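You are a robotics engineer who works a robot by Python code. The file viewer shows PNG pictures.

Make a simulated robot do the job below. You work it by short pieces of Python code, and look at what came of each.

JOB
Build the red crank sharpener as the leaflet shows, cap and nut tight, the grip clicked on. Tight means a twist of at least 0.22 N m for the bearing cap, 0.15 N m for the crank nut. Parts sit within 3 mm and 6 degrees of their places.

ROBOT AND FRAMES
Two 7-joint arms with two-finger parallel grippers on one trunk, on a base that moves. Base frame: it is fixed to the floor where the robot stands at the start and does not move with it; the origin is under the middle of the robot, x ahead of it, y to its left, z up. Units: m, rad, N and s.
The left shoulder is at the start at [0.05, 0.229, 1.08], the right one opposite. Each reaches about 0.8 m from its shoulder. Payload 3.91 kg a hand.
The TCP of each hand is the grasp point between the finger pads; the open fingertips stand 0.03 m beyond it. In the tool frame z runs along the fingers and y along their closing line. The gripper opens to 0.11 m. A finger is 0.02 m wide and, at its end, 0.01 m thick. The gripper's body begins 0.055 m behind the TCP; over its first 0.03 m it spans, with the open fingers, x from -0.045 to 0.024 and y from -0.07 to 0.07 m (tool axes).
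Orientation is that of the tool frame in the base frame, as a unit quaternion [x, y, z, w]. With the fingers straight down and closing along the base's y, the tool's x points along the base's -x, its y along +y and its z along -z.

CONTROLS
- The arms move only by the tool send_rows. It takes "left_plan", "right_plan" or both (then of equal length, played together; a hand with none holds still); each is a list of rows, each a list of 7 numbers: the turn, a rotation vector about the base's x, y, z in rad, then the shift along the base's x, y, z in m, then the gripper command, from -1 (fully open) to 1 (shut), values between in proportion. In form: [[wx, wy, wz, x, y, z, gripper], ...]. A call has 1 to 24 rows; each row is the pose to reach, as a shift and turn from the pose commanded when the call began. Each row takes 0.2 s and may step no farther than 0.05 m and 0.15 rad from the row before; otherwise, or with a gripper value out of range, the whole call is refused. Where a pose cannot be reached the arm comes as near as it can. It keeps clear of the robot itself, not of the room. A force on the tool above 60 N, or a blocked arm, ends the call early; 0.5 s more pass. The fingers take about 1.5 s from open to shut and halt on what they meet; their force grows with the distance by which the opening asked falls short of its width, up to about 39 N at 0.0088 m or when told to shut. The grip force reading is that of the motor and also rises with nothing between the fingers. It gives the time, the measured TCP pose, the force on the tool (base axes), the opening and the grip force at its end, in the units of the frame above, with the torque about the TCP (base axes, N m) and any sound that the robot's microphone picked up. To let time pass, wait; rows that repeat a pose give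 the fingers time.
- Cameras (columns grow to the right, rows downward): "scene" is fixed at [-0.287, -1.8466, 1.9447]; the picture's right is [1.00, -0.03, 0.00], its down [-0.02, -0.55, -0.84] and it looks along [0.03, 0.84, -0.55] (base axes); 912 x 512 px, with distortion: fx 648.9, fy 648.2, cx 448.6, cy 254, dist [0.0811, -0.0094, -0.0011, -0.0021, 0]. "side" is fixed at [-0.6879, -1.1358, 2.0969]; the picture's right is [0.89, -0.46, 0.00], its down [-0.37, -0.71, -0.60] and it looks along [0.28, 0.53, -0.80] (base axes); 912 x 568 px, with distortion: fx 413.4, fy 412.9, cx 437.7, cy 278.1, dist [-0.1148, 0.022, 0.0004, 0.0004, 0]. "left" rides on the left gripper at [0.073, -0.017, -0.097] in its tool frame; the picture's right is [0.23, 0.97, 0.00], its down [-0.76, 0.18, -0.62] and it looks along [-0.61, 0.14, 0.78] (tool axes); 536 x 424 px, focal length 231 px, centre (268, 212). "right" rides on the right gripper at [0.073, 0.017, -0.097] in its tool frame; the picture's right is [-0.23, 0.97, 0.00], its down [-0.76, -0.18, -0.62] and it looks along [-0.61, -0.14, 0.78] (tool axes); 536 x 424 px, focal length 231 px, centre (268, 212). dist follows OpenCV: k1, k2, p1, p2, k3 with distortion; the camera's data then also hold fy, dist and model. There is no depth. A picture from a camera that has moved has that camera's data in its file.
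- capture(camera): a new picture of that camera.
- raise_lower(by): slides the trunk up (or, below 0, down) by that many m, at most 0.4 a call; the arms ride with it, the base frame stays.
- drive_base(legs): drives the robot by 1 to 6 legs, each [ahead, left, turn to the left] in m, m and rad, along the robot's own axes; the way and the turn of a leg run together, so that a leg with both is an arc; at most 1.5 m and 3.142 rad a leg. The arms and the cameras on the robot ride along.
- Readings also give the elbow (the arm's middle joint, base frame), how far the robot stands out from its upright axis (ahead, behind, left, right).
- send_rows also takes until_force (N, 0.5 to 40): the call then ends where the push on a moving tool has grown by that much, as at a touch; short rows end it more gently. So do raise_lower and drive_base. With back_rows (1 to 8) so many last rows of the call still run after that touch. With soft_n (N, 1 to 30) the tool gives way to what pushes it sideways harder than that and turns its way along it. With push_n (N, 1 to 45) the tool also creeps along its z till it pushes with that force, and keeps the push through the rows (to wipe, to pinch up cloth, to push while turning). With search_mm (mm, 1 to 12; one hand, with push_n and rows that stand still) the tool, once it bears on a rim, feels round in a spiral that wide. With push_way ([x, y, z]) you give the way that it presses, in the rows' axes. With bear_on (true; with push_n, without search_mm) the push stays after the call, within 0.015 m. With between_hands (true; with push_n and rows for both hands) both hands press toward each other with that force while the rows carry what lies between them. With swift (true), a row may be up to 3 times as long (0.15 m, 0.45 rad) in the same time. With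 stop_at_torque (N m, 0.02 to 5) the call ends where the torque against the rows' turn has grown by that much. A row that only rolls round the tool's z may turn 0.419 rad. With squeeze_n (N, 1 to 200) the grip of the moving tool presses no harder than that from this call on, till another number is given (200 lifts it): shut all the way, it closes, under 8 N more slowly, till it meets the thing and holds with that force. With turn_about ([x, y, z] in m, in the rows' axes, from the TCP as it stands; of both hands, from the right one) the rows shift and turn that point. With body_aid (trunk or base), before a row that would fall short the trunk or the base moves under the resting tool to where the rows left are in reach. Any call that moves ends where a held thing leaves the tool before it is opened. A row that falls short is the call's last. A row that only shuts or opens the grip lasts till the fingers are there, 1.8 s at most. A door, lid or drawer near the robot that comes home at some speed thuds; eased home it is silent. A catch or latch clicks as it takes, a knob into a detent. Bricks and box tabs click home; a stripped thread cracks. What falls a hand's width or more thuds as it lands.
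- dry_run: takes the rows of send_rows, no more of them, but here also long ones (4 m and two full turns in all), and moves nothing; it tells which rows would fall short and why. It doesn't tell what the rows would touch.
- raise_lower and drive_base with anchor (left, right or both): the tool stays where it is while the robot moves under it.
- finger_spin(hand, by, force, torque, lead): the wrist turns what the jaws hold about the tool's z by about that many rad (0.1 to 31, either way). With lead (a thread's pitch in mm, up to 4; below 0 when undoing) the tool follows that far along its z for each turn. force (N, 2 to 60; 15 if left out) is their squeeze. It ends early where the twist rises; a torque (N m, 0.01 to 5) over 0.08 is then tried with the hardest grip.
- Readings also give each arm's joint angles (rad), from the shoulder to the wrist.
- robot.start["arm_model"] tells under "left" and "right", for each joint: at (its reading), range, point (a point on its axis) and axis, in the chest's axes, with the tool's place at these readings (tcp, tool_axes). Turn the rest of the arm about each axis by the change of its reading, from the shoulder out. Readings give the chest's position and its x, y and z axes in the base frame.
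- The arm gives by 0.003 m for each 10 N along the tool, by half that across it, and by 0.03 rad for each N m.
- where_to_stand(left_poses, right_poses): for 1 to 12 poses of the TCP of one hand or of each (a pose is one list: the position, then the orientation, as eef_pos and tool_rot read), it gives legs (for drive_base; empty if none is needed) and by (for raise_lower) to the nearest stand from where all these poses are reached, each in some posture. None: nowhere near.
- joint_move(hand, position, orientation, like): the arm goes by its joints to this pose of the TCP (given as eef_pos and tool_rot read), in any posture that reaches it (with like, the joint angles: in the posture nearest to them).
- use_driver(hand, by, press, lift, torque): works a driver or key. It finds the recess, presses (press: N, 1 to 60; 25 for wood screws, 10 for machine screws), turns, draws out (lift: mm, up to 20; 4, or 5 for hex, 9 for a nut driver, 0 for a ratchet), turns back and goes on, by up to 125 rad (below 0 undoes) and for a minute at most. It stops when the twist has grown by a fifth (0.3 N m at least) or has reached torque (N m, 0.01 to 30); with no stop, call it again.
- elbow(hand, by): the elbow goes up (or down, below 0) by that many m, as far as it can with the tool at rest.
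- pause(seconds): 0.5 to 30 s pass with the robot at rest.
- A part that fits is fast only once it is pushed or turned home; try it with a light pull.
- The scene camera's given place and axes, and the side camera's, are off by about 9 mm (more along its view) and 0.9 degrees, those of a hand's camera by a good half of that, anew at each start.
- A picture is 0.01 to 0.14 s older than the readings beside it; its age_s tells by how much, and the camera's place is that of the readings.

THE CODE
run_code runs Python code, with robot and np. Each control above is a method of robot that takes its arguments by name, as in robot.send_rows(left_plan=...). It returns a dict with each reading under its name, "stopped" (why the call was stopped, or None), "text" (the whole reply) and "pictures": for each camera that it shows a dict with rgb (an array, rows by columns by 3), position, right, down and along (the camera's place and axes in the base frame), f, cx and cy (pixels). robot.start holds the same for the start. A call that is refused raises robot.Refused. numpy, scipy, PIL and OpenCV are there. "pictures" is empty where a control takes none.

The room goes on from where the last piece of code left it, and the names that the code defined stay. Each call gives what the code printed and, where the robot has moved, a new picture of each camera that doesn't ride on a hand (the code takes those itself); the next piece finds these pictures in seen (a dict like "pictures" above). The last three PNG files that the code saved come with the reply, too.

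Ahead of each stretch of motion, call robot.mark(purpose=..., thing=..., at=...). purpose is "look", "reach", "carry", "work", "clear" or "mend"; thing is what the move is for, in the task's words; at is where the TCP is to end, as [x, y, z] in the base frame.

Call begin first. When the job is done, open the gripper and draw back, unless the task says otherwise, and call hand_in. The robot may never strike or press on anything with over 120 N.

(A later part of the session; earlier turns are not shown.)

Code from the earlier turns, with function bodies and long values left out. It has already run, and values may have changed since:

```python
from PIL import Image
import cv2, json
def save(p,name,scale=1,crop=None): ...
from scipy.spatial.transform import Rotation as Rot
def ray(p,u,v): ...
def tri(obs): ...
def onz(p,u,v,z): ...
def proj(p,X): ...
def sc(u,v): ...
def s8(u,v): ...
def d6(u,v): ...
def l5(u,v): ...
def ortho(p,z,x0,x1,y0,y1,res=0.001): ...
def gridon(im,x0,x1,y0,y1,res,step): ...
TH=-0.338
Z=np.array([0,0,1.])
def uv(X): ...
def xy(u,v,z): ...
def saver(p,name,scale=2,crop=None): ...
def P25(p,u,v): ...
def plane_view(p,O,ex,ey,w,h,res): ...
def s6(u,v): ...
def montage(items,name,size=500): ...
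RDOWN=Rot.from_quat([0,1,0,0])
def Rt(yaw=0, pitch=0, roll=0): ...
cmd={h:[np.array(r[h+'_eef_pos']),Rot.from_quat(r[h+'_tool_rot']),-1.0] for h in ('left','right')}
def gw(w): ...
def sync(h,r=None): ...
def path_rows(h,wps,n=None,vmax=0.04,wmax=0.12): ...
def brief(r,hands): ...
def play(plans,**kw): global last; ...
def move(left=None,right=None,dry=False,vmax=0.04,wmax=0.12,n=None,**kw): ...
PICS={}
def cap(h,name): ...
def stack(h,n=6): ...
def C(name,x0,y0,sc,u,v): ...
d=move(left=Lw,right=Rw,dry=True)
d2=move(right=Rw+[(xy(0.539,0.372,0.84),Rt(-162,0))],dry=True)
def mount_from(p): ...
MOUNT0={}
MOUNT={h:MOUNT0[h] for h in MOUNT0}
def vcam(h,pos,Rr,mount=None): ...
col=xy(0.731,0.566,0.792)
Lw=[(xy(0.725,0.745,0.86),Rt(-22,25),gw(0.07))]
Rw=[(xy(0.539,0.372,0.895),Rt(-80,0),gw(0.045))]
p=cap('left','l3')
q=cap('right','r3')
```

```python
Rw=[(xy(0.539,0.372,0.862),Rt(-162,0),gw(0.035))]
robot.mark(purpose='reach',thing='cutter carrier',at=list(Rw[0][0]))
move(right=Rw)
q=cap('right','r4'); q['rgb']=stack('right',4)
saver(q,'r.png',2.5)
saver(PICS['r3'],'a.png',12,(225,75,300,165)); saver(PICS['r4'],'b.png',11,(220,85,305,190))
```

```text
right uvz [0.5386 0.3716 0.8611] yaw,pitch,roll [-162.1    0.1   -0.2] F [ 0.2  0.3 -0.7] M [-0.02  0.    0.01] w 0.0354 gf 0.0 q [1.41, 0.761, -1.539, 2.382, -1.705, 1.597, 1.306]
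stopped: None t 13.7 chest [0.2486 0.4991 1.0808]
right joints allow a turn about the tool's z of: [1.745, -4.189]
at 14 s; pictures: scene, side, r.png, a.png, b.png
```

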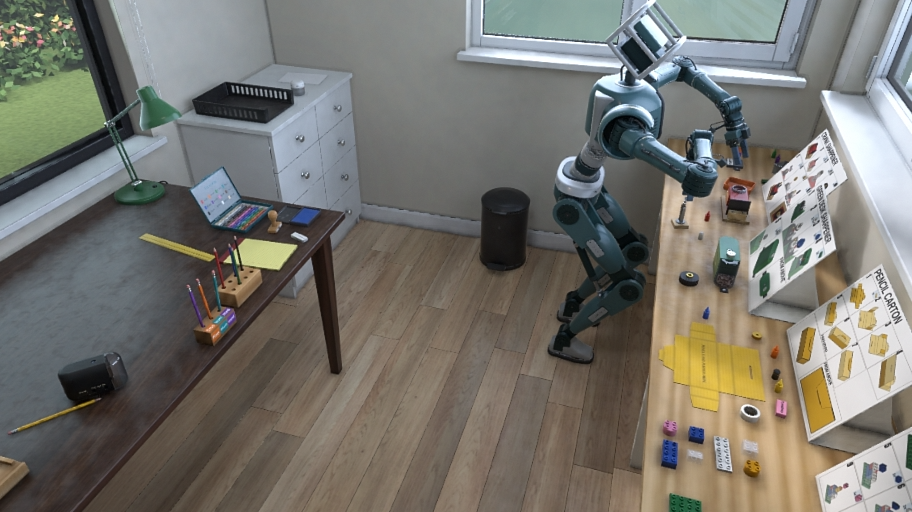

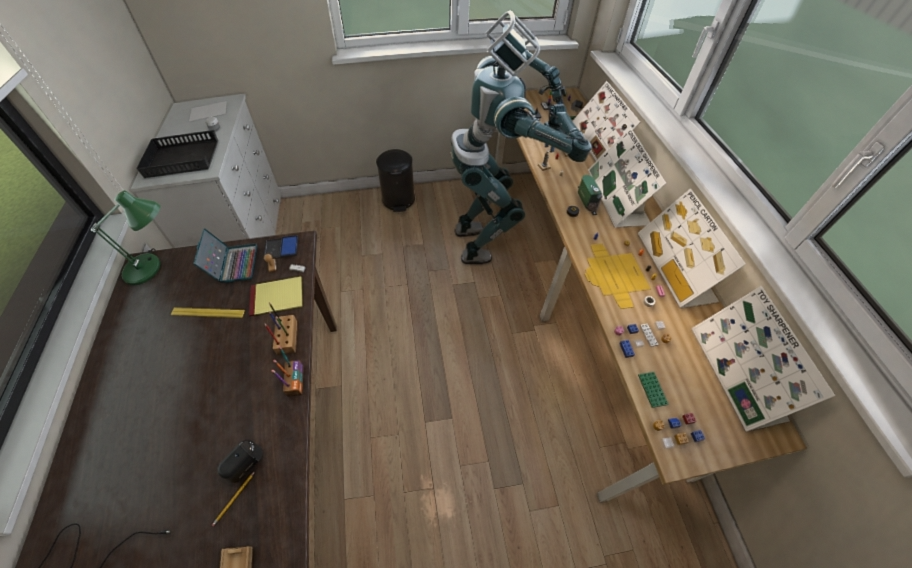

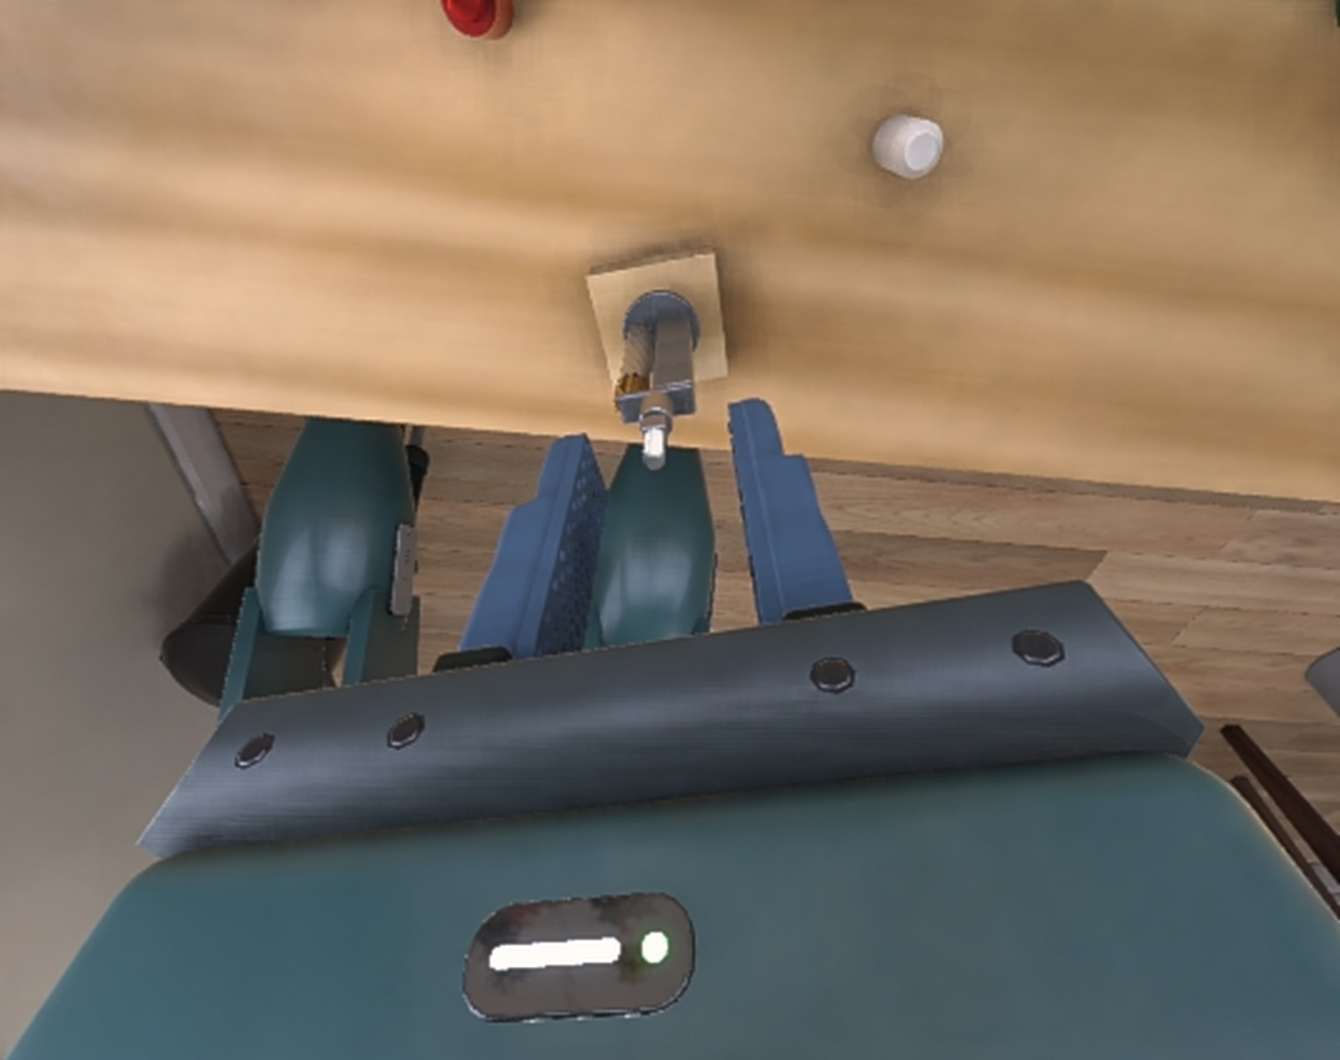

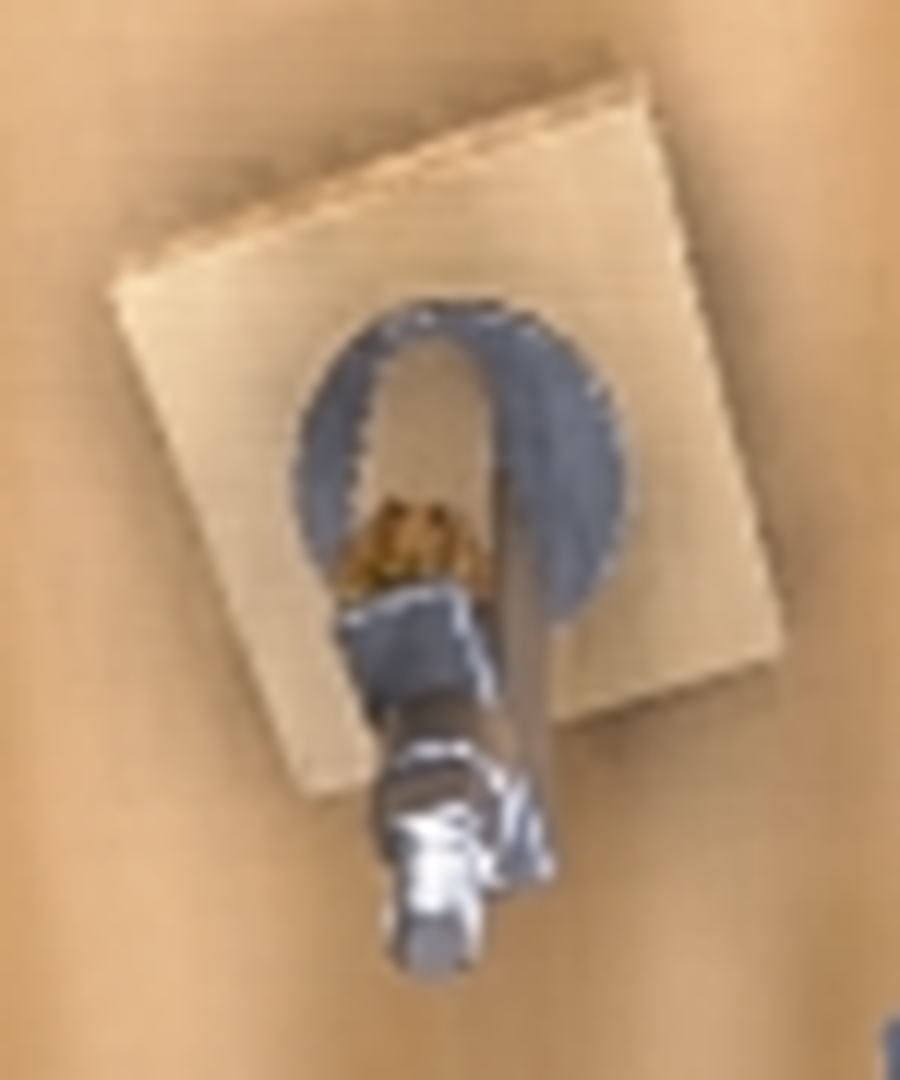

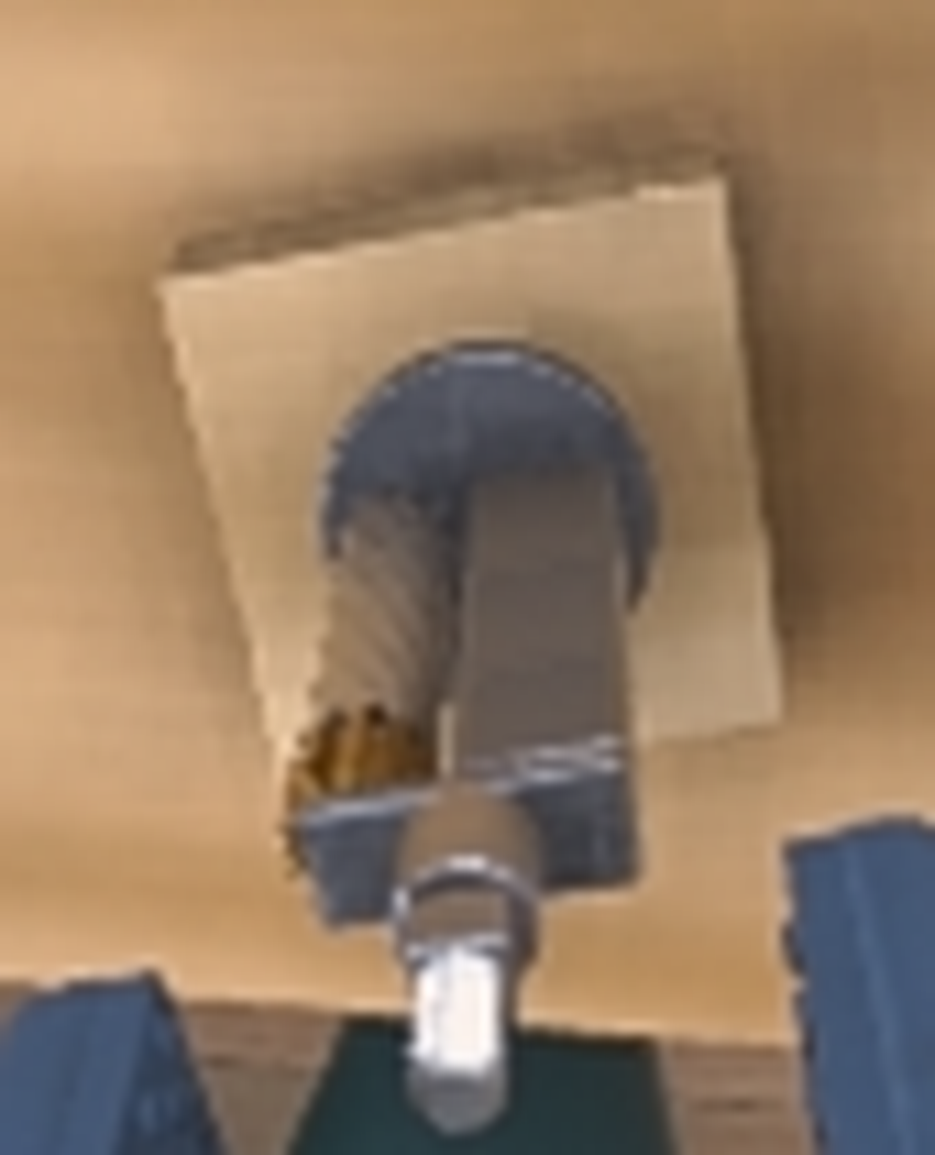

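```python
from scipy.optimize import least_squares
OBS=[]  # name, picture, u, v, sigma
def add(pic,x0,y0,sc,sig=0.5,**pts):
    for k,(u,v) in pts.items(): OBS.append((k,pic,x0+(u+0.5)/sc-0.5,y0+(v+0.5)/sc-0.5,sig))
add('r2',268,50,14,0.3,A=(88,402),B=(615,92),Cc=(815,668),D=(320,925),tip=(618,868))
add('r3',225,75,12,0.3,B=(113,293),Cc=(645,102),D=(782,655),A=(312,800),tip=(433,950))
add('r4',220,85,11,0.3,Cc=(160,283),D=(722,178),A=(782,720),tip=(458,1095))
add('r1',259,-15,500/60,0.3,Cc=(450,272),D=(183,445))
add('r0',436,154,500/68,0.6,A=(82,100),B=(297,95),D=(53,267),tip=(445,402))
add('r0',0,0,2,0.7,caph=(574,354),gh=(629,482),gk=(596,487),red=(933,446),col=(1004,538),gsl=(540,420),gsr=(700,434))
add('r1',0,0,2.5,0.5,caph=(186,241),gh=(332,412),gk=(270,433),gsr=(507,331),wh=(619,201),red=(850,185),S1=(901,314),S2=(899,364),col=(1099,326),BR=(748,474),BL=(1286,378),GL=(696,408),nut=(124,510))
add('r2',0,0,2.5,0.5,caph=(172,424),gh=(327,606),gk=(261,631),wh=(635,389),red=(897,387),S1=(934,493),S2=(931,536),S3=(1199,446),col=(1149,524),GL=(714,560),BR=(764,615),nut=(113,648))
add('r3',0,0,2.5,0.5,red=(917,100),gsr=(885,571),GL=(1112,380),BR=(1297,318))
add('r4',0,0,2.5,0.5,wh=(922,151))
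add('l0',0,0,2,0.7,caph=(127,101),gh=(161,293),gk=(97,274),gsl=(106,201))
add('l0',180,110,5,0.4,wh=(192,245),red=(452,453),S1=(409,587),S2=(374,631),S3=(650,693),col=(567,745),BR=(105,608),GL=(101,492),BL=(698,848))
add('l0',243,126,500/52,0.3,A=(165,68),B=(395,135),D=(104,288),tip=(247,440))
add('l1',0,0,2.5,0.5,S3=(639,102),S4=(629,171),col=(545,119),BR=(230,212),BL=(793,341),GL=(150,70),ss=(1016,278))
add('l3',0,0,2.5,0.5,S3=(283,209),S4=(358,302),BL=(777,382),BR=(92,415),ss=(1279,163))
CORR={'left':np.zeros(6),'right':np.zeros(6)}
def fix(p,corr=None):
    if isinstance(p,str): p=PICS[p]
    c=(corr or CORR)[p['hand']]
    M=Rot.from_matrix(np.array([p['right'],p['down'],p['along']]).T)
    M2=(M*Rot.from_rotvec(c[3:])).as_matrix()
    q=dict(p); q['position']=p['position']+M.apply(c[:3]); q['right'],q['down'],q['along']=M2.T
    return q
def BA(verbose=True):
    global LM
    names=sorted({o[0] for o in OBS if sum(x[0]==o[0] for x in OBS)>1})
    X0=np.array([tri([(fix(o[1]),o[2],o[3]) for o in OBS if o[0]==n])[0] for n in names])
    obs=[o for o in OBS if o[0] in names]; pics=sorted({o[1] for o in obs})
    def res(x):
        corr={'left':x[:6],'right':x[6:12]}; X=x[12:].reshape(-1,3); F={k:fix(k,corr) for k in pics}
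        r_=[(proj(F[o[1]],X[names.index(o[0])])[0]-o[2:4])/o[4] for o in obs]
        return np.r_[np.ravel(r_),x[:12]/np.tile([.004]*3+[.007]*3,2)]
    s=least_squares(res,np.r_[CORR['left'],CORR['right'],X0.ravel()],loss='soft_l1',f_scale=1.5,x_scale=0.001)
    CORR['left']=s.x[:6]; CORR['right']=s.x[6:12]; LM=dict(zip(names,s.x[12:].reshape(-1,3)))
    cov=np.linalg.inv(s.jac.T@s.jac); sd=np.sqrt(np.diag(cov))
    print('corr L',s.x[:6],'\n  sd',sd[:6],'\ncorr R',s.x[6:12],'\n  sd',sd[6:12])
    rr=s.fun[:2*len(obs)].reshape(-1,2); print('rms',np.sqrt((rr**2).mean()))
    for o,e in zip(obs,rr):
        if np.linalg.norm(e)>2.2: print('  big',o[:2],e*o[4])
    if verbose:
        for i,n in enumerate(names): print(n,uv(LM[n]),sd[12+3*i:15+3*i])
BA()
```

```text
corr L [ 0.0029 -0.0038  0.0003  0.0033  0.0042  0.0089] 
  sd [0.0012 0.0019 0.0013 0.0022 0.0023 0.0017] 
corr R [ 0.0004  0.0005 -0.0062  0.0017  0.0031 -0.0048] 
  sd [0.0003 0.0012 0.0013 0.0015 0.0011 0.001 ]
rms 1.2249287306268626
  big ('tip', 'r2') [ 0.3876 -0.7138]
  big ('A', 'r4') [-0.0668 -0.6691]
  big ('Cc', 'r1') [ 0.6719 -0.2205]
  big ('A', 'r0') [2.2771 2.1304]
  big ('red', 'r1') [4.2343 0.2106]
  big ('col', 'r1') [ 0.7272 -1.0336]
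  big ('BL', 'r1') [ 0.0367 -1.9488]
  big ('GL', 'r1') [ 1.1735 -0.5412]
  big ('red', 'r2') [-1.1945 -0.9539]
  big ('BR', 'r3') [-0.6375 -1.5972]
  big ('tip', 'l0') [0.6196 0.3061]
  big ('BR', 'l3') [-0.1476  1.349 ]
A [0.5167 0.3444 0.7254] [0.0003 0.0003 0.0019]
B [0.5039 0.3924 0.7265] [0.0003 0.0002 0.0019]
BL [0.8353 0.7665 0.7195] [0.0012 0.0007 0.0016]
BR [0.8351 0.3461 0.7186] [0.0006 0.0007 0.0019]
Cc [0.552  0.4052 0.727 ] [0.0002 0.0002 0.0019]
D [0.5646 0.3571 0.727 ] [0.0002 0.0002 0.0019]
GL [0.7622 0.316  0.7188] [0.0007 0.0008 0.002 ]
S1 [0.7096 0.465  0.7512] [0.0023 0.0008 0.0035]
S2 [0.7451 0.4648 0.7518] [0.0028 0.0008 0.0037]
S3 [0.7077 0.6172 0.7523] [0.0006 0.0005 0.0016]
S4 [0.7434 0.6176 0.7528] [0.0007 0.0009 0.0018]
caph [0.5641 0.0169 0.7392] [0.0006 0.0011 0.0021]
col [0.7251 0.5693 0.7942] [0.0007 0.0005 0.0018]
gh [0.6698 0.0884 0.8069] [0.0007 0.0011 0.0021]
gk [0.6693 0.0511 0.8198] [0.0006 0.0011 0.002 ]
gsl [ 0.6689 -0.0055  0.7189] [0.0018 0.002  0.0034]
gsr [0.6702 0.1891 0.719 ] [0.0007 0.0012 0.0023]
nut [ 0.7464 -0.2186  0.7198] [0.0011 0.0078 0.0051]
red [0.6262 0.4384 0.7544] [0.0006 0.0004 0.0022]
ss [0.75   0.9149 0.722 ] [0.0016 0.0013 0.0022]
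tip [0.534  0.3746 0.829 ] [0.0002 0.0002 0.0018]
wh [0.6038 0.2959 0.7418] [0.0003 0.0005 0.0022]
at 14 s; pictures: none, as the robot has not moved
```

```python
def nominal():
    T=[];A_=[]
    for nm,p in PICS.items():
        t,M=mount_from(p); s=np.array([1,-1,1]) if p['hand']=='left' else np.ones(3)
        T.append(t*s); A_.append(M[:,2]*s)
    T=np.array(T);A_=np.array(A_); print(T.mean(0),T.std(0),A_.mean(0),A_.std(0)); return T.mean(0),A_.mean(0)
nominal()
def crops(items,name,size=400,cols=4,marks=None):
    n=len(items); rows=(n+cols-1)//cols; M=np.zeros((rows*size,min(n,cols)*size,3),np.uint8)
    for i,(nm,cx,cy,h) in enumerate(items):
        p=PICS[nm]; x0,y0=int(cx-h),int(cy-h)
        im=np.array(Image.fromarray(p['rgb'].clip(0,255).astype(np.uint8)).crop((x0,y0,x0+2*h,y0+2*h)).resize((size,size),Image.BICUBIC))
        sc=size/(2*h)
        cv2.putText(im,'%s %d,%d x%.1f'%(nm,x0,y0,sc),(4,14),0,0.5,(255,255,0),1)
        if marks and marks[i] is not None:
            for u,v in np.atleast_2d(marks[i]): cv2.drawMarker(im,(int(round((u-x0+.5)*sc-.5)),int(round((v-y0+.5)*sc-.5))),(0,255,0),cv2.MARKER_CROSS,7,1)
        M[(i//cols)*size:(i//cols+1)*size,(i%cols)*size:(i%cols+1)*size]=im
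    Image.fromarray(M).save(name)
crops([('r1',182,195,20),('r1',360,162,20),('r2',214,190,20),('r2',320,170,20),('r3',225,187,20),('r3',308,172,20),('r4',232,186,20),('r4',298,174,20)],'a.png')
crops([('l1',160,165,20),('l1',352,204,20),('l2',160,165,20),('l2',352,204,20),('l3',196,172,20),('l3',322,198,20)],'b.png')
```

```text
[ 0.0733  0.0172 -0.0973] [0.0009 0.0009 0.0012] [-0.6075 -0.1411  0.7817] [0.0012 0.001  0.001 ]
at 14 s; pictures: a.png, b.png
```

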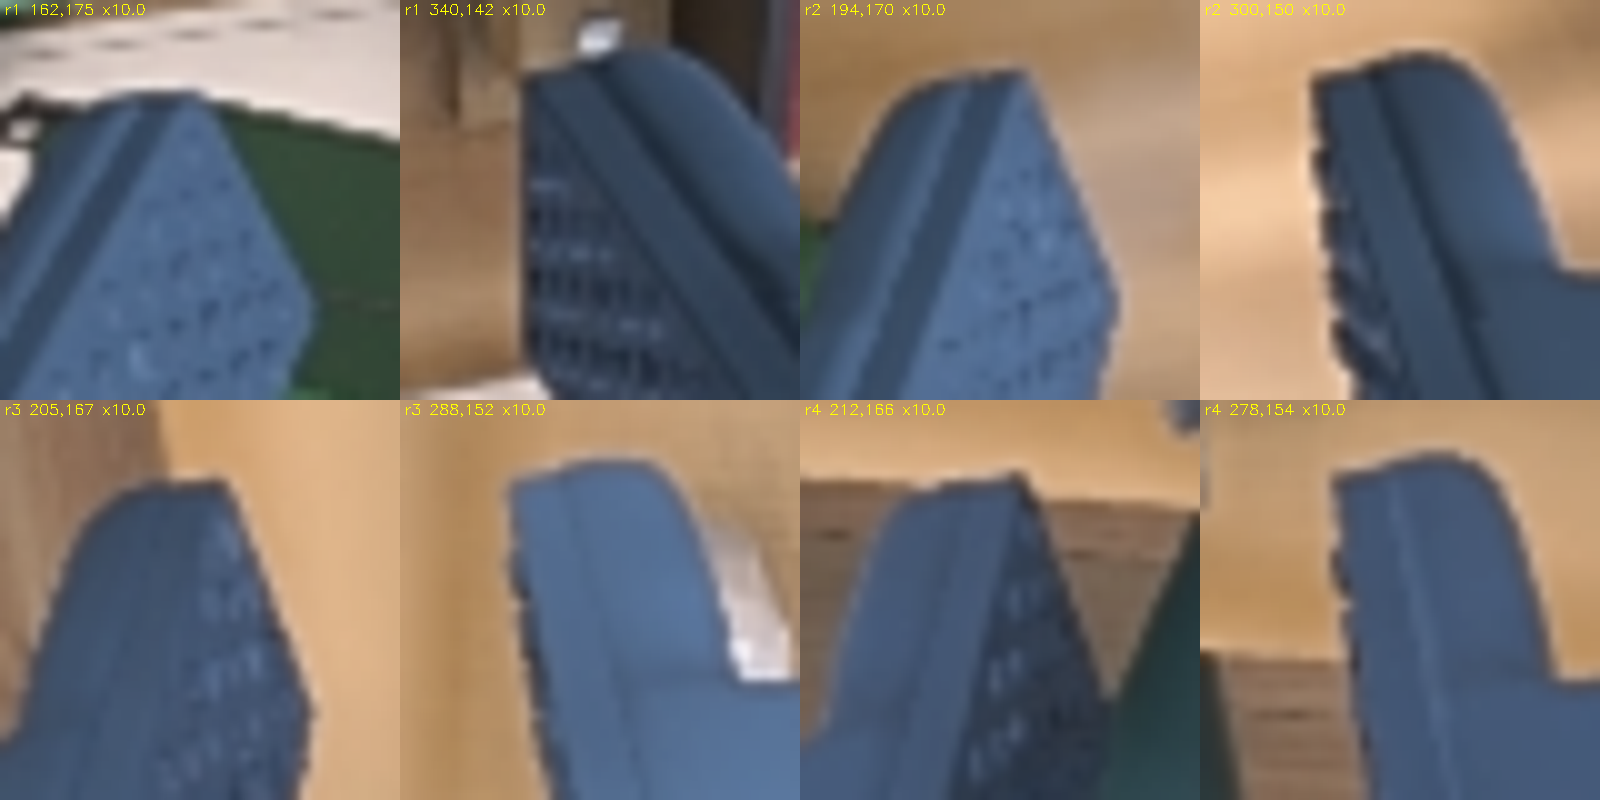

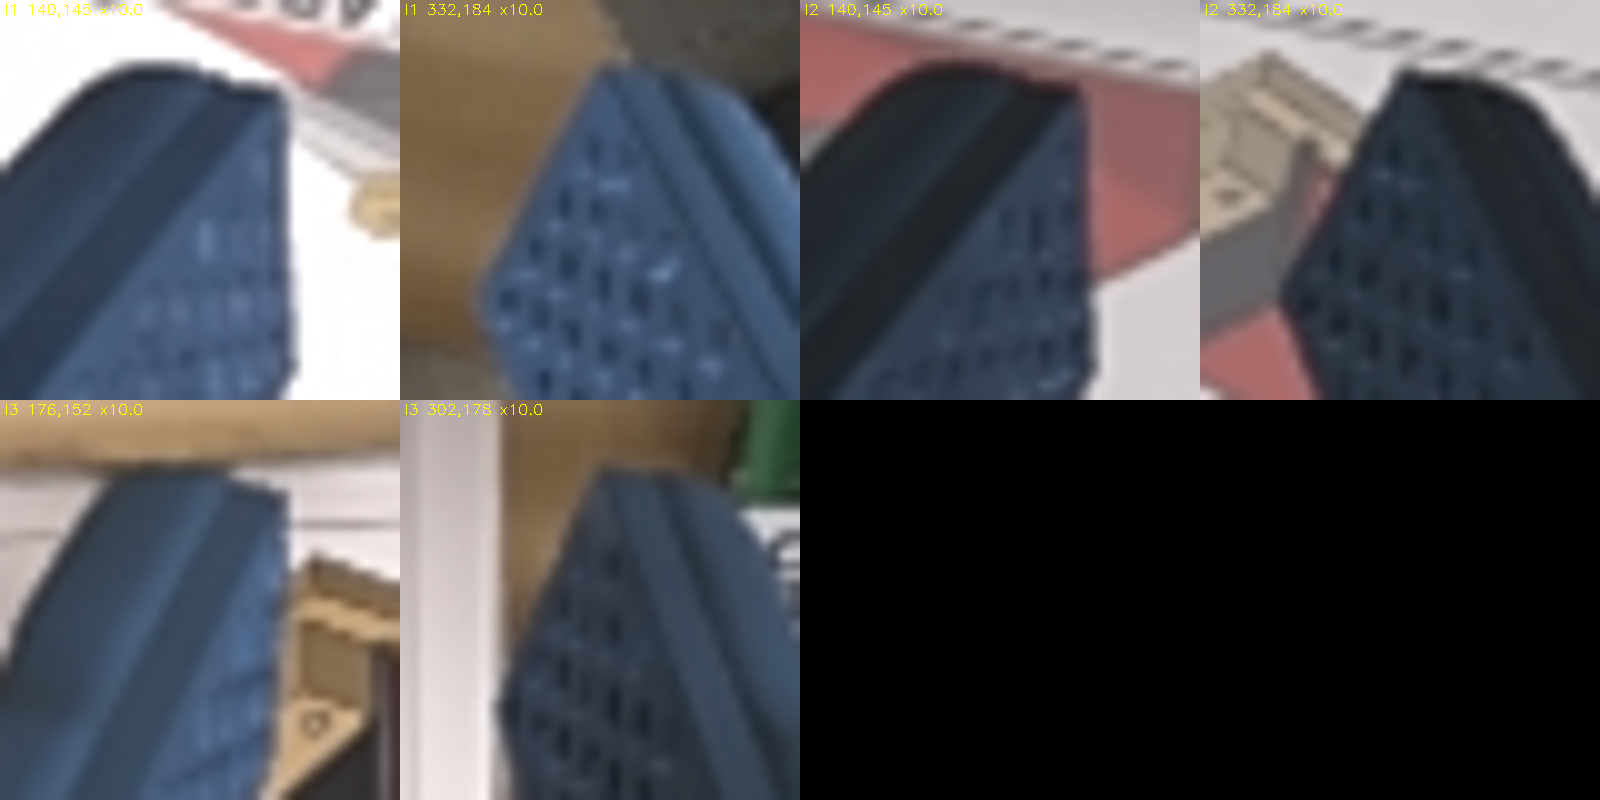

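```python
def mk_mount(t,a,h):
    s=np.array([1,-1,1]) if h=='left' else np.ones(3)
    t=t*s; a=a*s/np.linalg.norm(a); r_=np.cross(a,[0,0,1.]); r_/=np.linalg.norm(r_); d=np.cross(a,r_)
    return t,Rot.from_matrix(np.array([r_,d,a]).T)
t_,a_=nominal()
MOUNT0={h:mk_mount(t_,a_,h) for h in ('left','right')}
print(MOUNT0['left'][1].as_matrix().T,MOUNT0['right'][1].as_matrix().T)
def toolpose(p):
    if isinstance(p,str): p=PICS[p]
    M=Rot.from_matrix(np.array([p['right'],p['down'],p['along']]).T); t,Rm=MOUNT0[p['hand']]
    Rr=M*Rm.inv(); return p['position']-Rr.apply(t),Rr
def ypr(R_): return (Rot.from_euler('z',-TH)*R_*RDOWN.inv()).as_euler('ZYX',degrees=True)*[1,-1,1]
for nm in PICS: P_,R_=toolpose(nm); print(nm,uv(P_),ypr(R_),uv(PICS[nm]['tcp']),ypr(PICS[nm]['rot']))
FO=[]
def addf(pic,w,sy,x0,y0,near=None,far=None):
    for sx,q in ((1,near),(-1,far)):
        if q: FO.append((pic,w,sx,sy,x0+(q[0]+.5)/10-.5,y0+(q[1]+.5)/10-.5))
addf('r1',.11,-1,162,175,(202,92),(317,312)); addf('r1',.11,1,340,142,(120,76),(122,360))
addf('r2',.06,-1,194,170,(228,70),(320,300)); addf('r2',.06,1,300,150,(111,76))
addf('r3',.045,-1,205,167,(226,79),(315,312)); addf('r3',.045,1,288,152,(106,83))
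addf('r4',.035,-1,212,166,(222,72),(308,303)); addf('r4',.035,1,278,154,(131,76))
addf('l1',.11,-1,140,145,(287,92),(297,368)); addf('l1',.11,1,332,184,(200,68),(76,300))
addf('l3',.07,-1,176,152,(289,93)); addf('l3',.07,1,302,178,(198,65),(96,305))
OBS=[o for o in OBS if o[:2] not in (('A','r0'),('red','r1'))]
FP=np.array([0.009,0.0,0.03])
def BA(verbose=True):
    global LM,FP
    names=sorted({o[0] for o in OBS if sum(x[0]==o[0] for x in OBS)>1})
    X0=np.array([tri([(fix(o[1]),o[2],o[3]) for o in OBS if o[0]==n])[0] for n in names])
    obs=[o for o in OBS if o[0] in names]; pics=sorted({o[1] for o in obs}|{f[0] for f in FO}); TP={k:toolpose(k) for k in pics}
    def res(x):
        corr={'left':x[:6],'right':x[6:12]}; a,dl,zt=x[12:15]; X=x[15:].reshape(-1,3); F={k:fix(k,corr) for k in pics}
        r_=[(proj(F[o[1]],X[names.index(o[0])])[0]-o[2:4])/o[4] for o in obs]
        f_=[(proj(F[f[0]],TP[f[0]][0]+TP[f[0]][1].apply([f[2]*a,f[3]*(f[1]/2+dl),zt]))[0]-f[4:6])/0.35 for f in FO]
        return np.r_[np.ravel(r_),np.ravel(f_),x[:12]/np.tile([.004]*3+[.007]*3,2),(zt-0.03)/0.0005,dl/0.0005]
    s=least_squares(res,np.r_[CORR['left'],CORR['right'],FP,X0.ravel()],loss='soft_l1',f_scale=1.5,x_scale=0.001)
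    CORR['left']=s.x[:6]; CORR['right']=s.x[6:12]; FP=s.x[12:15]; LM=dict(zip(names,s.x[15:].reshape(-1,3)))
    cov=np.linalg.inv(s.jac.T@s.jac); sd=np.sqrt(np.diag(cov))
    print('corr L',s.x[:6],'\n  sd',sd[:6],'\ncorr R',s.x[6:12],'\n  sd',sd[6:12],'\nfinger',FP)
    rr=s.fun[:2*len(obs)].reshape(-1,2); print('rms',np.sqrt((rr**2).mean()),'finger rms',np.sqrt((s.fun[2*len(obs):2*len(obs)+2*len(FO)]**2).mean()))
    for o,e in zip(obs,rr):
        if np.linalg.norm(e)>2.2: print('  big',o[:2],e*o[4])
    if verbose:
        for i,n in enumerate(names): print(n,uv(LM[n]),sd[15+3*i:18+3*i])
BA()
```

```text
[ 0.0733  0.0172 -0.0973] [0.0009 0.0009 0.0012] [-0.6075 -0.1411  0.7817] [0.0012 0.001  0.001 ]
[[ 0.2262  0.9741 -0.    ]
 [-0.7615  0.1768 -0.6236]
 [-0.6075  0.1411  0.7817]] [[-0.2262  0.9741  0.    ]
 [-0.7615 -0.1768 -0.6236]
 [-0.6075 -0.1411  0.7817]]
l0 [0.4422 0.3082 1.086 ] [19.4898  0.0432  0.0301] [0.4422 0.3092 1.087 ] [19.4806 -0.1146  0.0001]
r0 [ 0.4137 -0.04    1.0453] [19.3075  0.0062  0.0929] [ 0.4148 -0.0393  1.0451] [19.366 -0.     0.   ]
l1 [0.7672 0.6437 1.0862] [0.1076 0.0286 0.0123] [0.767  0.6456 1.0874] [ 0.1399 -0.      0.    ]
r1 [0.6268 0.3227 1.0452] [-0.1006 -0.0569  0.0054] [0.6267 0.3241 1.0459] [ 0.027 -0.     0.   ]
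l2 [0.8392 0.5028 0.9549] [ 0.1213 32.7706 -0.1791] [0.8393 0.5024 0.9535] [ 0.1506 32.8021 -0.3463]
r2 [0.5433 0.3299 0.9505] [0.0236 0.2187 0.0782] [0.5442 0.3305 0.9481] [0.0269 0.1129 0.0192]
l3 [0.7263 0.7436 0.8594] [-22.1293  25.0179  -0.1262] [0.7251 0.7437 0.8585] [-22.1427  25.0736  -0.008 ]
r3 [0.5384 0.372  0.8939] [-79.9411   0.2131   0.1044] [0.5386 0.3716 0.8952] [-79.8788   0.1615   0.0131]
r4 [0.5383 0.3714 0.8611] [-162.1968   -0.0293   -0.1647] [0.5386 0.3716 0.8611] [-162.1234    0.1176   -0.2277]
corr L [ 0.0037 -0.0039  0.0018  0.003   0.0016  0.0068] 
  sd [0.0002 0.0004 0.0006 0.001  0.0008 0.0011] 
corr R [ 0.0017  0.0008 -0.0072 -0.     -0.0004 -0.0072] 
  sd [0.0002 0.0004 0.0006 0.0012 0.0009 0.0008] 
finger [0.0096 0.001  0.0299]
rms 1.043591307780708 finger rms 1.0872184369437792
  big ('A', 'r3') [-0.6335  0.4076]
  big ('tip', 'r3') [-0.1911  0.8356]
  big ('Cc', 'r1') [ 0.906  -0.3481]
  big ('D', 'r1') [ 0.6405 -0.3323]
  big ('BL', 'r1') [ 0.0056 -1.6437]
  big ('GL', 'r1') [ 1.3119 -0.624 ]
  big ('red', 'r2') [-1.1981 -0.8226]
  big ('BR', 'r3') [-0.3138 -1.3131]
  big ('tip', 'l0') [0.5859 0.4754]
A [0.5168 0.3444 0.7275] [0.0003 0.0003 0.001 ]
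B [0.5041 0.3922 0.7269] [0.0003 0.0002 0.001 ]
BL [0.8362 0.766  0.7189] [0.001  0.0005 0.001 ]
BR [0.8359 0.3456 0.7185] [0.0005 0.0007 0.0009]
Cc [0.5521 0.405  0.7278] [0.0002 0.0002 0.0011]
D [0.5648 0.3568 0.7278] [0.0002 0.0002 0.001 ]
GL [0.7629 0.3157 0.7186] [0.0006 0.0007 0.0012]
S1 [0.71   0.4649 0.7511] [0.0023 0.0008 0.0032]
S2 [0.7456 0.4647 0.7517] [0.0028 0.0008 0.0033]
S3 [0.7086 0.6172 0.7521] [0.0004 0.0005 0.0007]
S4 [0.7446 0.6174 0.7523] [0.0005 0.0009 0.001 ]
caph [0.564  0.0172 0.7418] [0.0006 0.0012 0.0016]
col [0.7258 0.5693 0.7938] [0.0006 0.0005 0.0011]
gh [0.6697 0.0886 0.8089] [0.0007 0.0011 0.0014]
gk [0.6691 0.0515 0.8221] [0.0006 0.0011 0.0013]
gsl [ 0.6705 -0.0059  0.7186] [0.0018 0.002  0.003 ]
gsr [0.6707 0.1883 0.7193] [0.0007 0.0013 0.0018]
nut [ 0.7465 -0.2193  0.7232] [0.0011 0.0078 0.0048]
red [0.6267 0.4386 0.7546] [0.0008 0.0005 0.0018]
ss [0.7509 0.9138 0.7216] [0.0015 0.0009 0.0018]
tip [0.5344 0.3743 0.8298] [0.0002 0.0002 0.0007]
wh [0.6039 0.2957 0.7429] [0.0003 0.0005 0.0014]
at 14 s; pictures: none, as the robot has not moved
```

```python
def O(pic,x0,y0,sc,u,v): return (fix(pic),x0+(u+0.5)/sc-0.5,y0+(v+0.5)/sc-0.5)
c2=lambda u,v:O('r2',268,50,14,u,v); c3=lambda u,v:O('r3',225,75,12,u,v); c4=lambda u,v:O('r4',220,85,11,u,v)
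B_={}
for n,ob in dict(pp=[c4(293,820),c2(730,708),c3(458,585)],pm=[c4(325,925),c2(685,590),c3(337,622)],mp=[c4(630,765),c2(435,865),c3(552,878)],mm=[c4(638,885),c2(385,748)]).items():
    X,e=tri(ob); B_[n]=uv(X); print(n,uv(X),np.round(e,4))
dl=(B_['pp']+B_['pm']-B_['mp']-B_['mm'])/2; print('long',dl,np.linalg.norm(dl[:2]),np.degrees(np.arctan2(dl[1],dl[0])),'centre',np.mean(list(B_.values()),0))
d_=uv(LM['B']+LM['Cc']-LM['A']-LM['D']); print('block az',np.degrees(np.arctan2(d_[1],d_[0])))
def circ(c,r,n=40):
    a=np.linspace(0,2*np.pi,n,endpoint=False); return np.asarray(c)+r*np.stack([np.cos(a),np.sin(a),0*a],1)
def overlay(items,name,size=500,cols=3):
    n=len(items); rows=(n+cols-1)//cols; M=np.zeros((rows*size,min(n,cols)*size,3),np.uint8)
    for i,(nm,ctr,h,pts) in enumerate(items):
        p=fix(nm); c=proj(p,ctr)[0] if len(ctr)==3 else ctr; x0,y0=int(c[0]-h),int(c[1]-h)
        im=np.array(Image.fromarray(p['rgb'].clip(0,255).astype(np.uint8)).crop((x0,y0,x0+2*h,y0+2*h)).resize((size,size),Image.BICUBIC)); sc=size/(2*h)
        cols_=[(0,255,0),(255,255,0),(0,255,255),(255,0,255),(255,128,0),(255,255,255)]
        for j,P_ in enumerate(pts):
            for u,v in proj(p,P_): cv2.circle(im,(int(round((u-x0+.5)*sc-.5)),int(round((v-y0+.5)*sc-.5))),1,cols_[j%6],-1)
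        cv2.putText(im,'%s %d,%d x%.2f'%(nm,x0,y0,sc),(4,14),0,0.5,(255,255,0),1)
        M[(i//cols)*size:(i//cols+1)*size,(i%cols)*size:(i%cols+1)*size]=im
    Image.fromarray(M).save(name)
ax=lambda z: xy(0.5344,0.3745,z)
pts=[circ(ax(0.731),0.0135),circ(ax(0.7985),0.0045,16),circ(ax(0.811),0.0045,16),circ(ax(0.8298),0.0025,12)]
overlay([(n,ax(0.785),h,pts) for n,h in (('r2',32),('r3',36),('r4',42),('r0',32),('l0',25))],'a.png',size=520)
cc=LM['col']
pts=[circ(cc,0.021),circ(cc,0.0175)]
overlay([(n,cc,h,pts) for n,h in (('r1',28),('r2',28),('l1',30),('l3',48),('l0',16),('r0',18))],'b.png',size=520)
```

```text
pp [0.5357 0.3873 0.7969] [0.0004 0.0004 0.0006]
pm [0.5271 0.3848 0.7962] [0.0005 0.0003 0.0004]
mp [0.5417 0.3644 0.7961] [0.001  0.0005 0.0006]
mm [0.5325 0.3621 0.797 ] [0.0003 0.0003]
long [-0.0057  0.0228  0.    ] 0.02347504150531291 104.13846963094795 centre [0.5342 0.3747 0.7965]
block az 104.85046711955349
at 14 s; pictures: a.png, b.png
```

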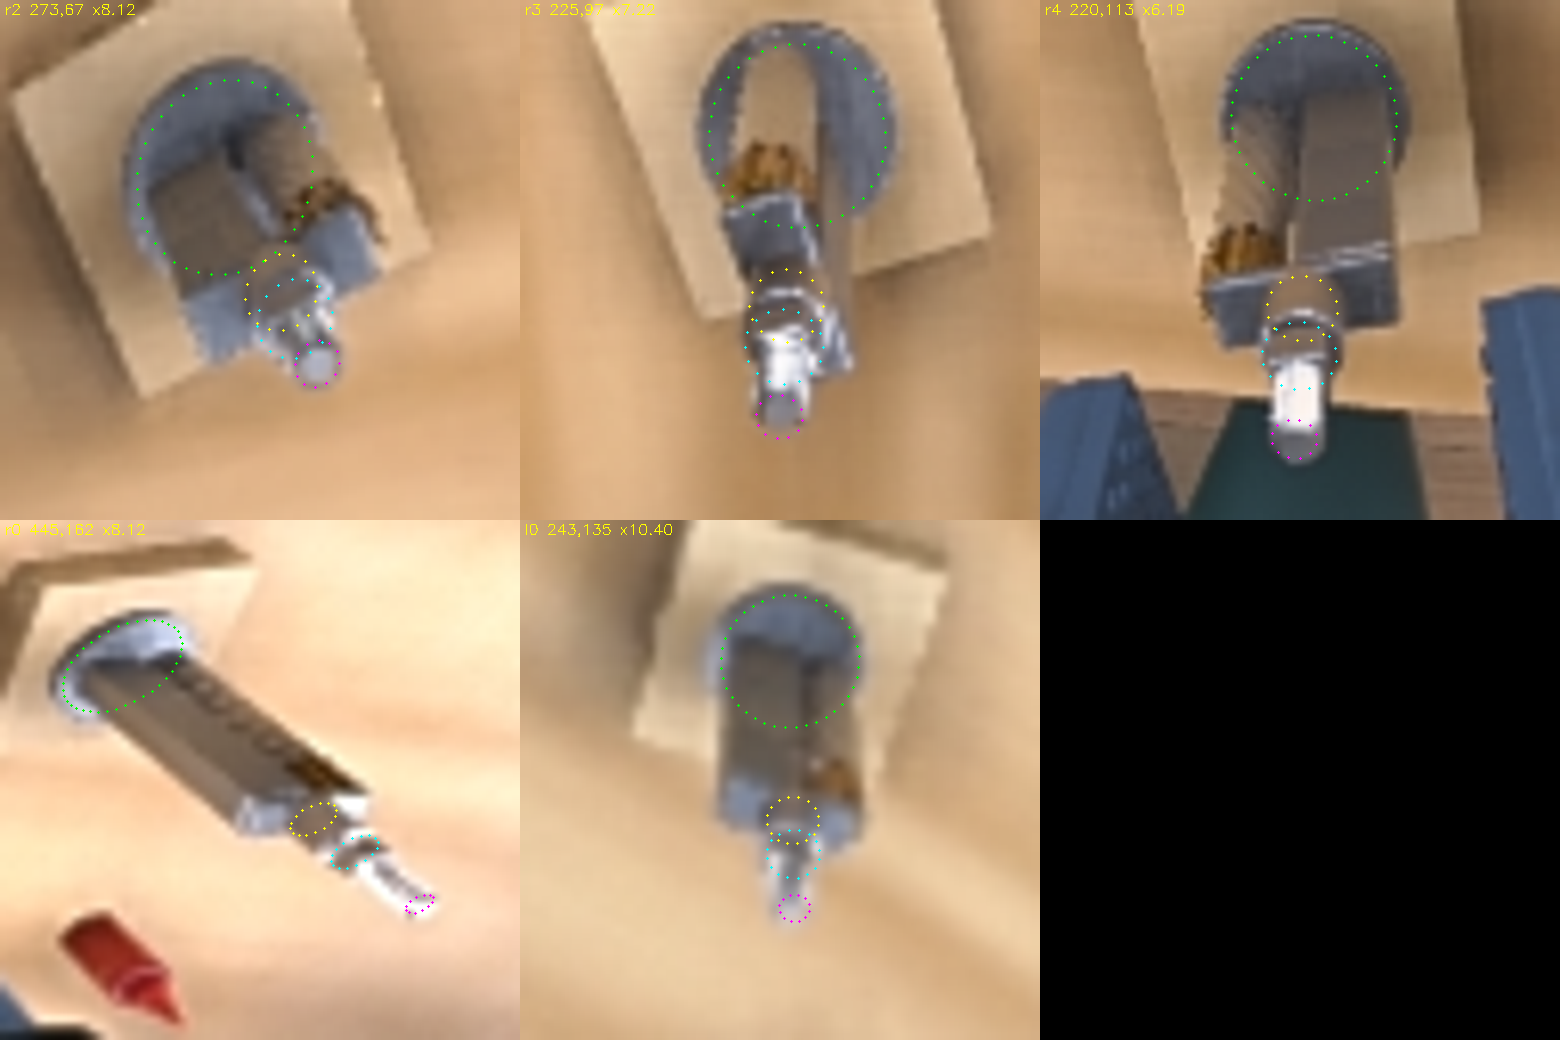

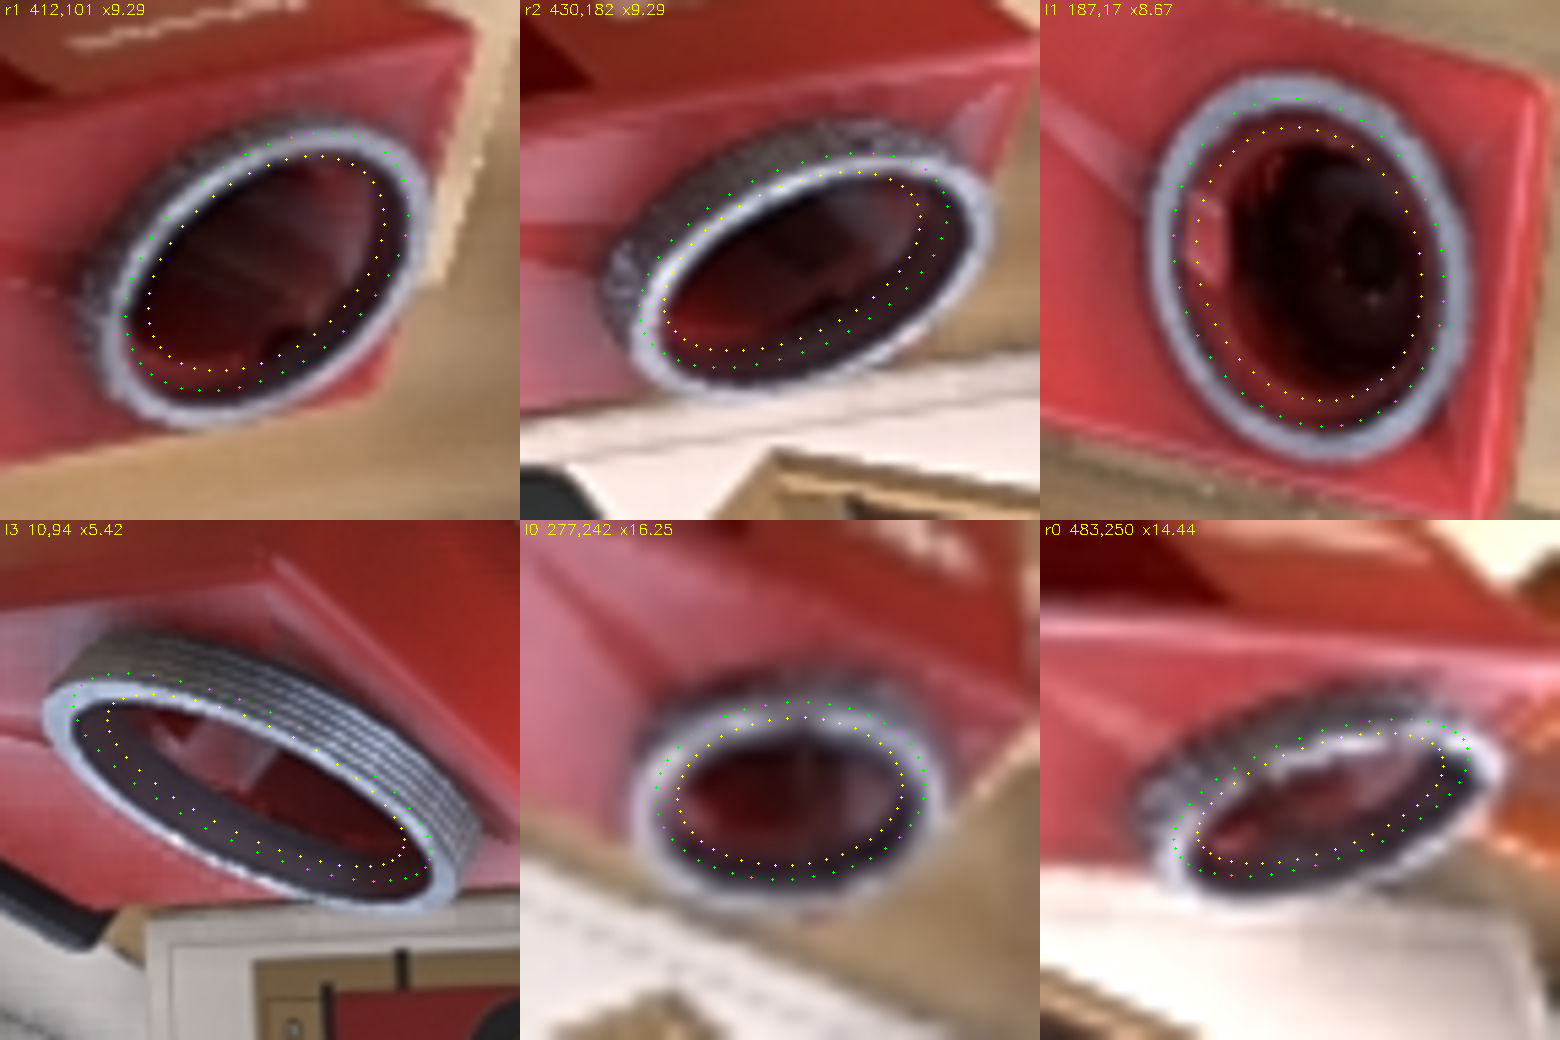

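```python
def now(h):
    p=robot.capture(camera=h)['pictures'][h]; p['hand']=h; return toolpose(p)
def truesync(h):
    P_,R_=now(h); cmd[h][0]=P_; cmd[h][1]=R_; return P_,R_
def show(h):
    P_,R_=now(h); print(h,'true',uv(P_),np.round(ypr(R_),2)); return P_,R_
def grip(h,g,n=1,**kw):
    return play({h:np.array([[0,0,0,0,0,0,g]]*n,float)},**kw)
def shot(h,name,n=4):
    p=cap(h,name); p['rgb']=stack(h,n); return p
truesync('right')
G=xy(0.5344,0.3745,0.829)
robot.mark(purpose='reach',thing='cutter carrier',at=list(G))
move(right=[(xy(0.5348,0.3742,0.848),Rt(-162,0),gw(0.028)),(G,Rt(-162,0),gw(0.024))],vmax=0.012)
show('right'); shot('right','r5')
P_,R_=toolpose('r5')
overlay([('r5',ax(0.80),60,[circ(ax(0.7965),0.0045,16),circ(ax(0.809),0.0045,16),circ(ax(0.8298),0.0025,12),np.array([P_+R_.apply([0,0,z]) for z in np.linspace(-0.01,0.09,21)])])],'a.png',size=960)
```

```text
right uvz [0.5353 0.3757 0.8284] yaw,pitch,roll [-161.6    0.2    0.1] F [ 0.6 -0.5 -0.1] M [-0.01  0.04 -0.03] w 0.0244 gf 0.1 q [1.374, 0.742, -1.628, 2.37, -1.808, 1.545, 1.314]
stopped: None t 14.9 chest [0.2485 0.5    1.0808]
right joints allow a turn about the tool's z of: [1.745, -4.363]
right true [0.5342 0.375  0.8292] [-161.61    0.18    0.19]
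at 15 s; pictures: scene, side, a.png
```

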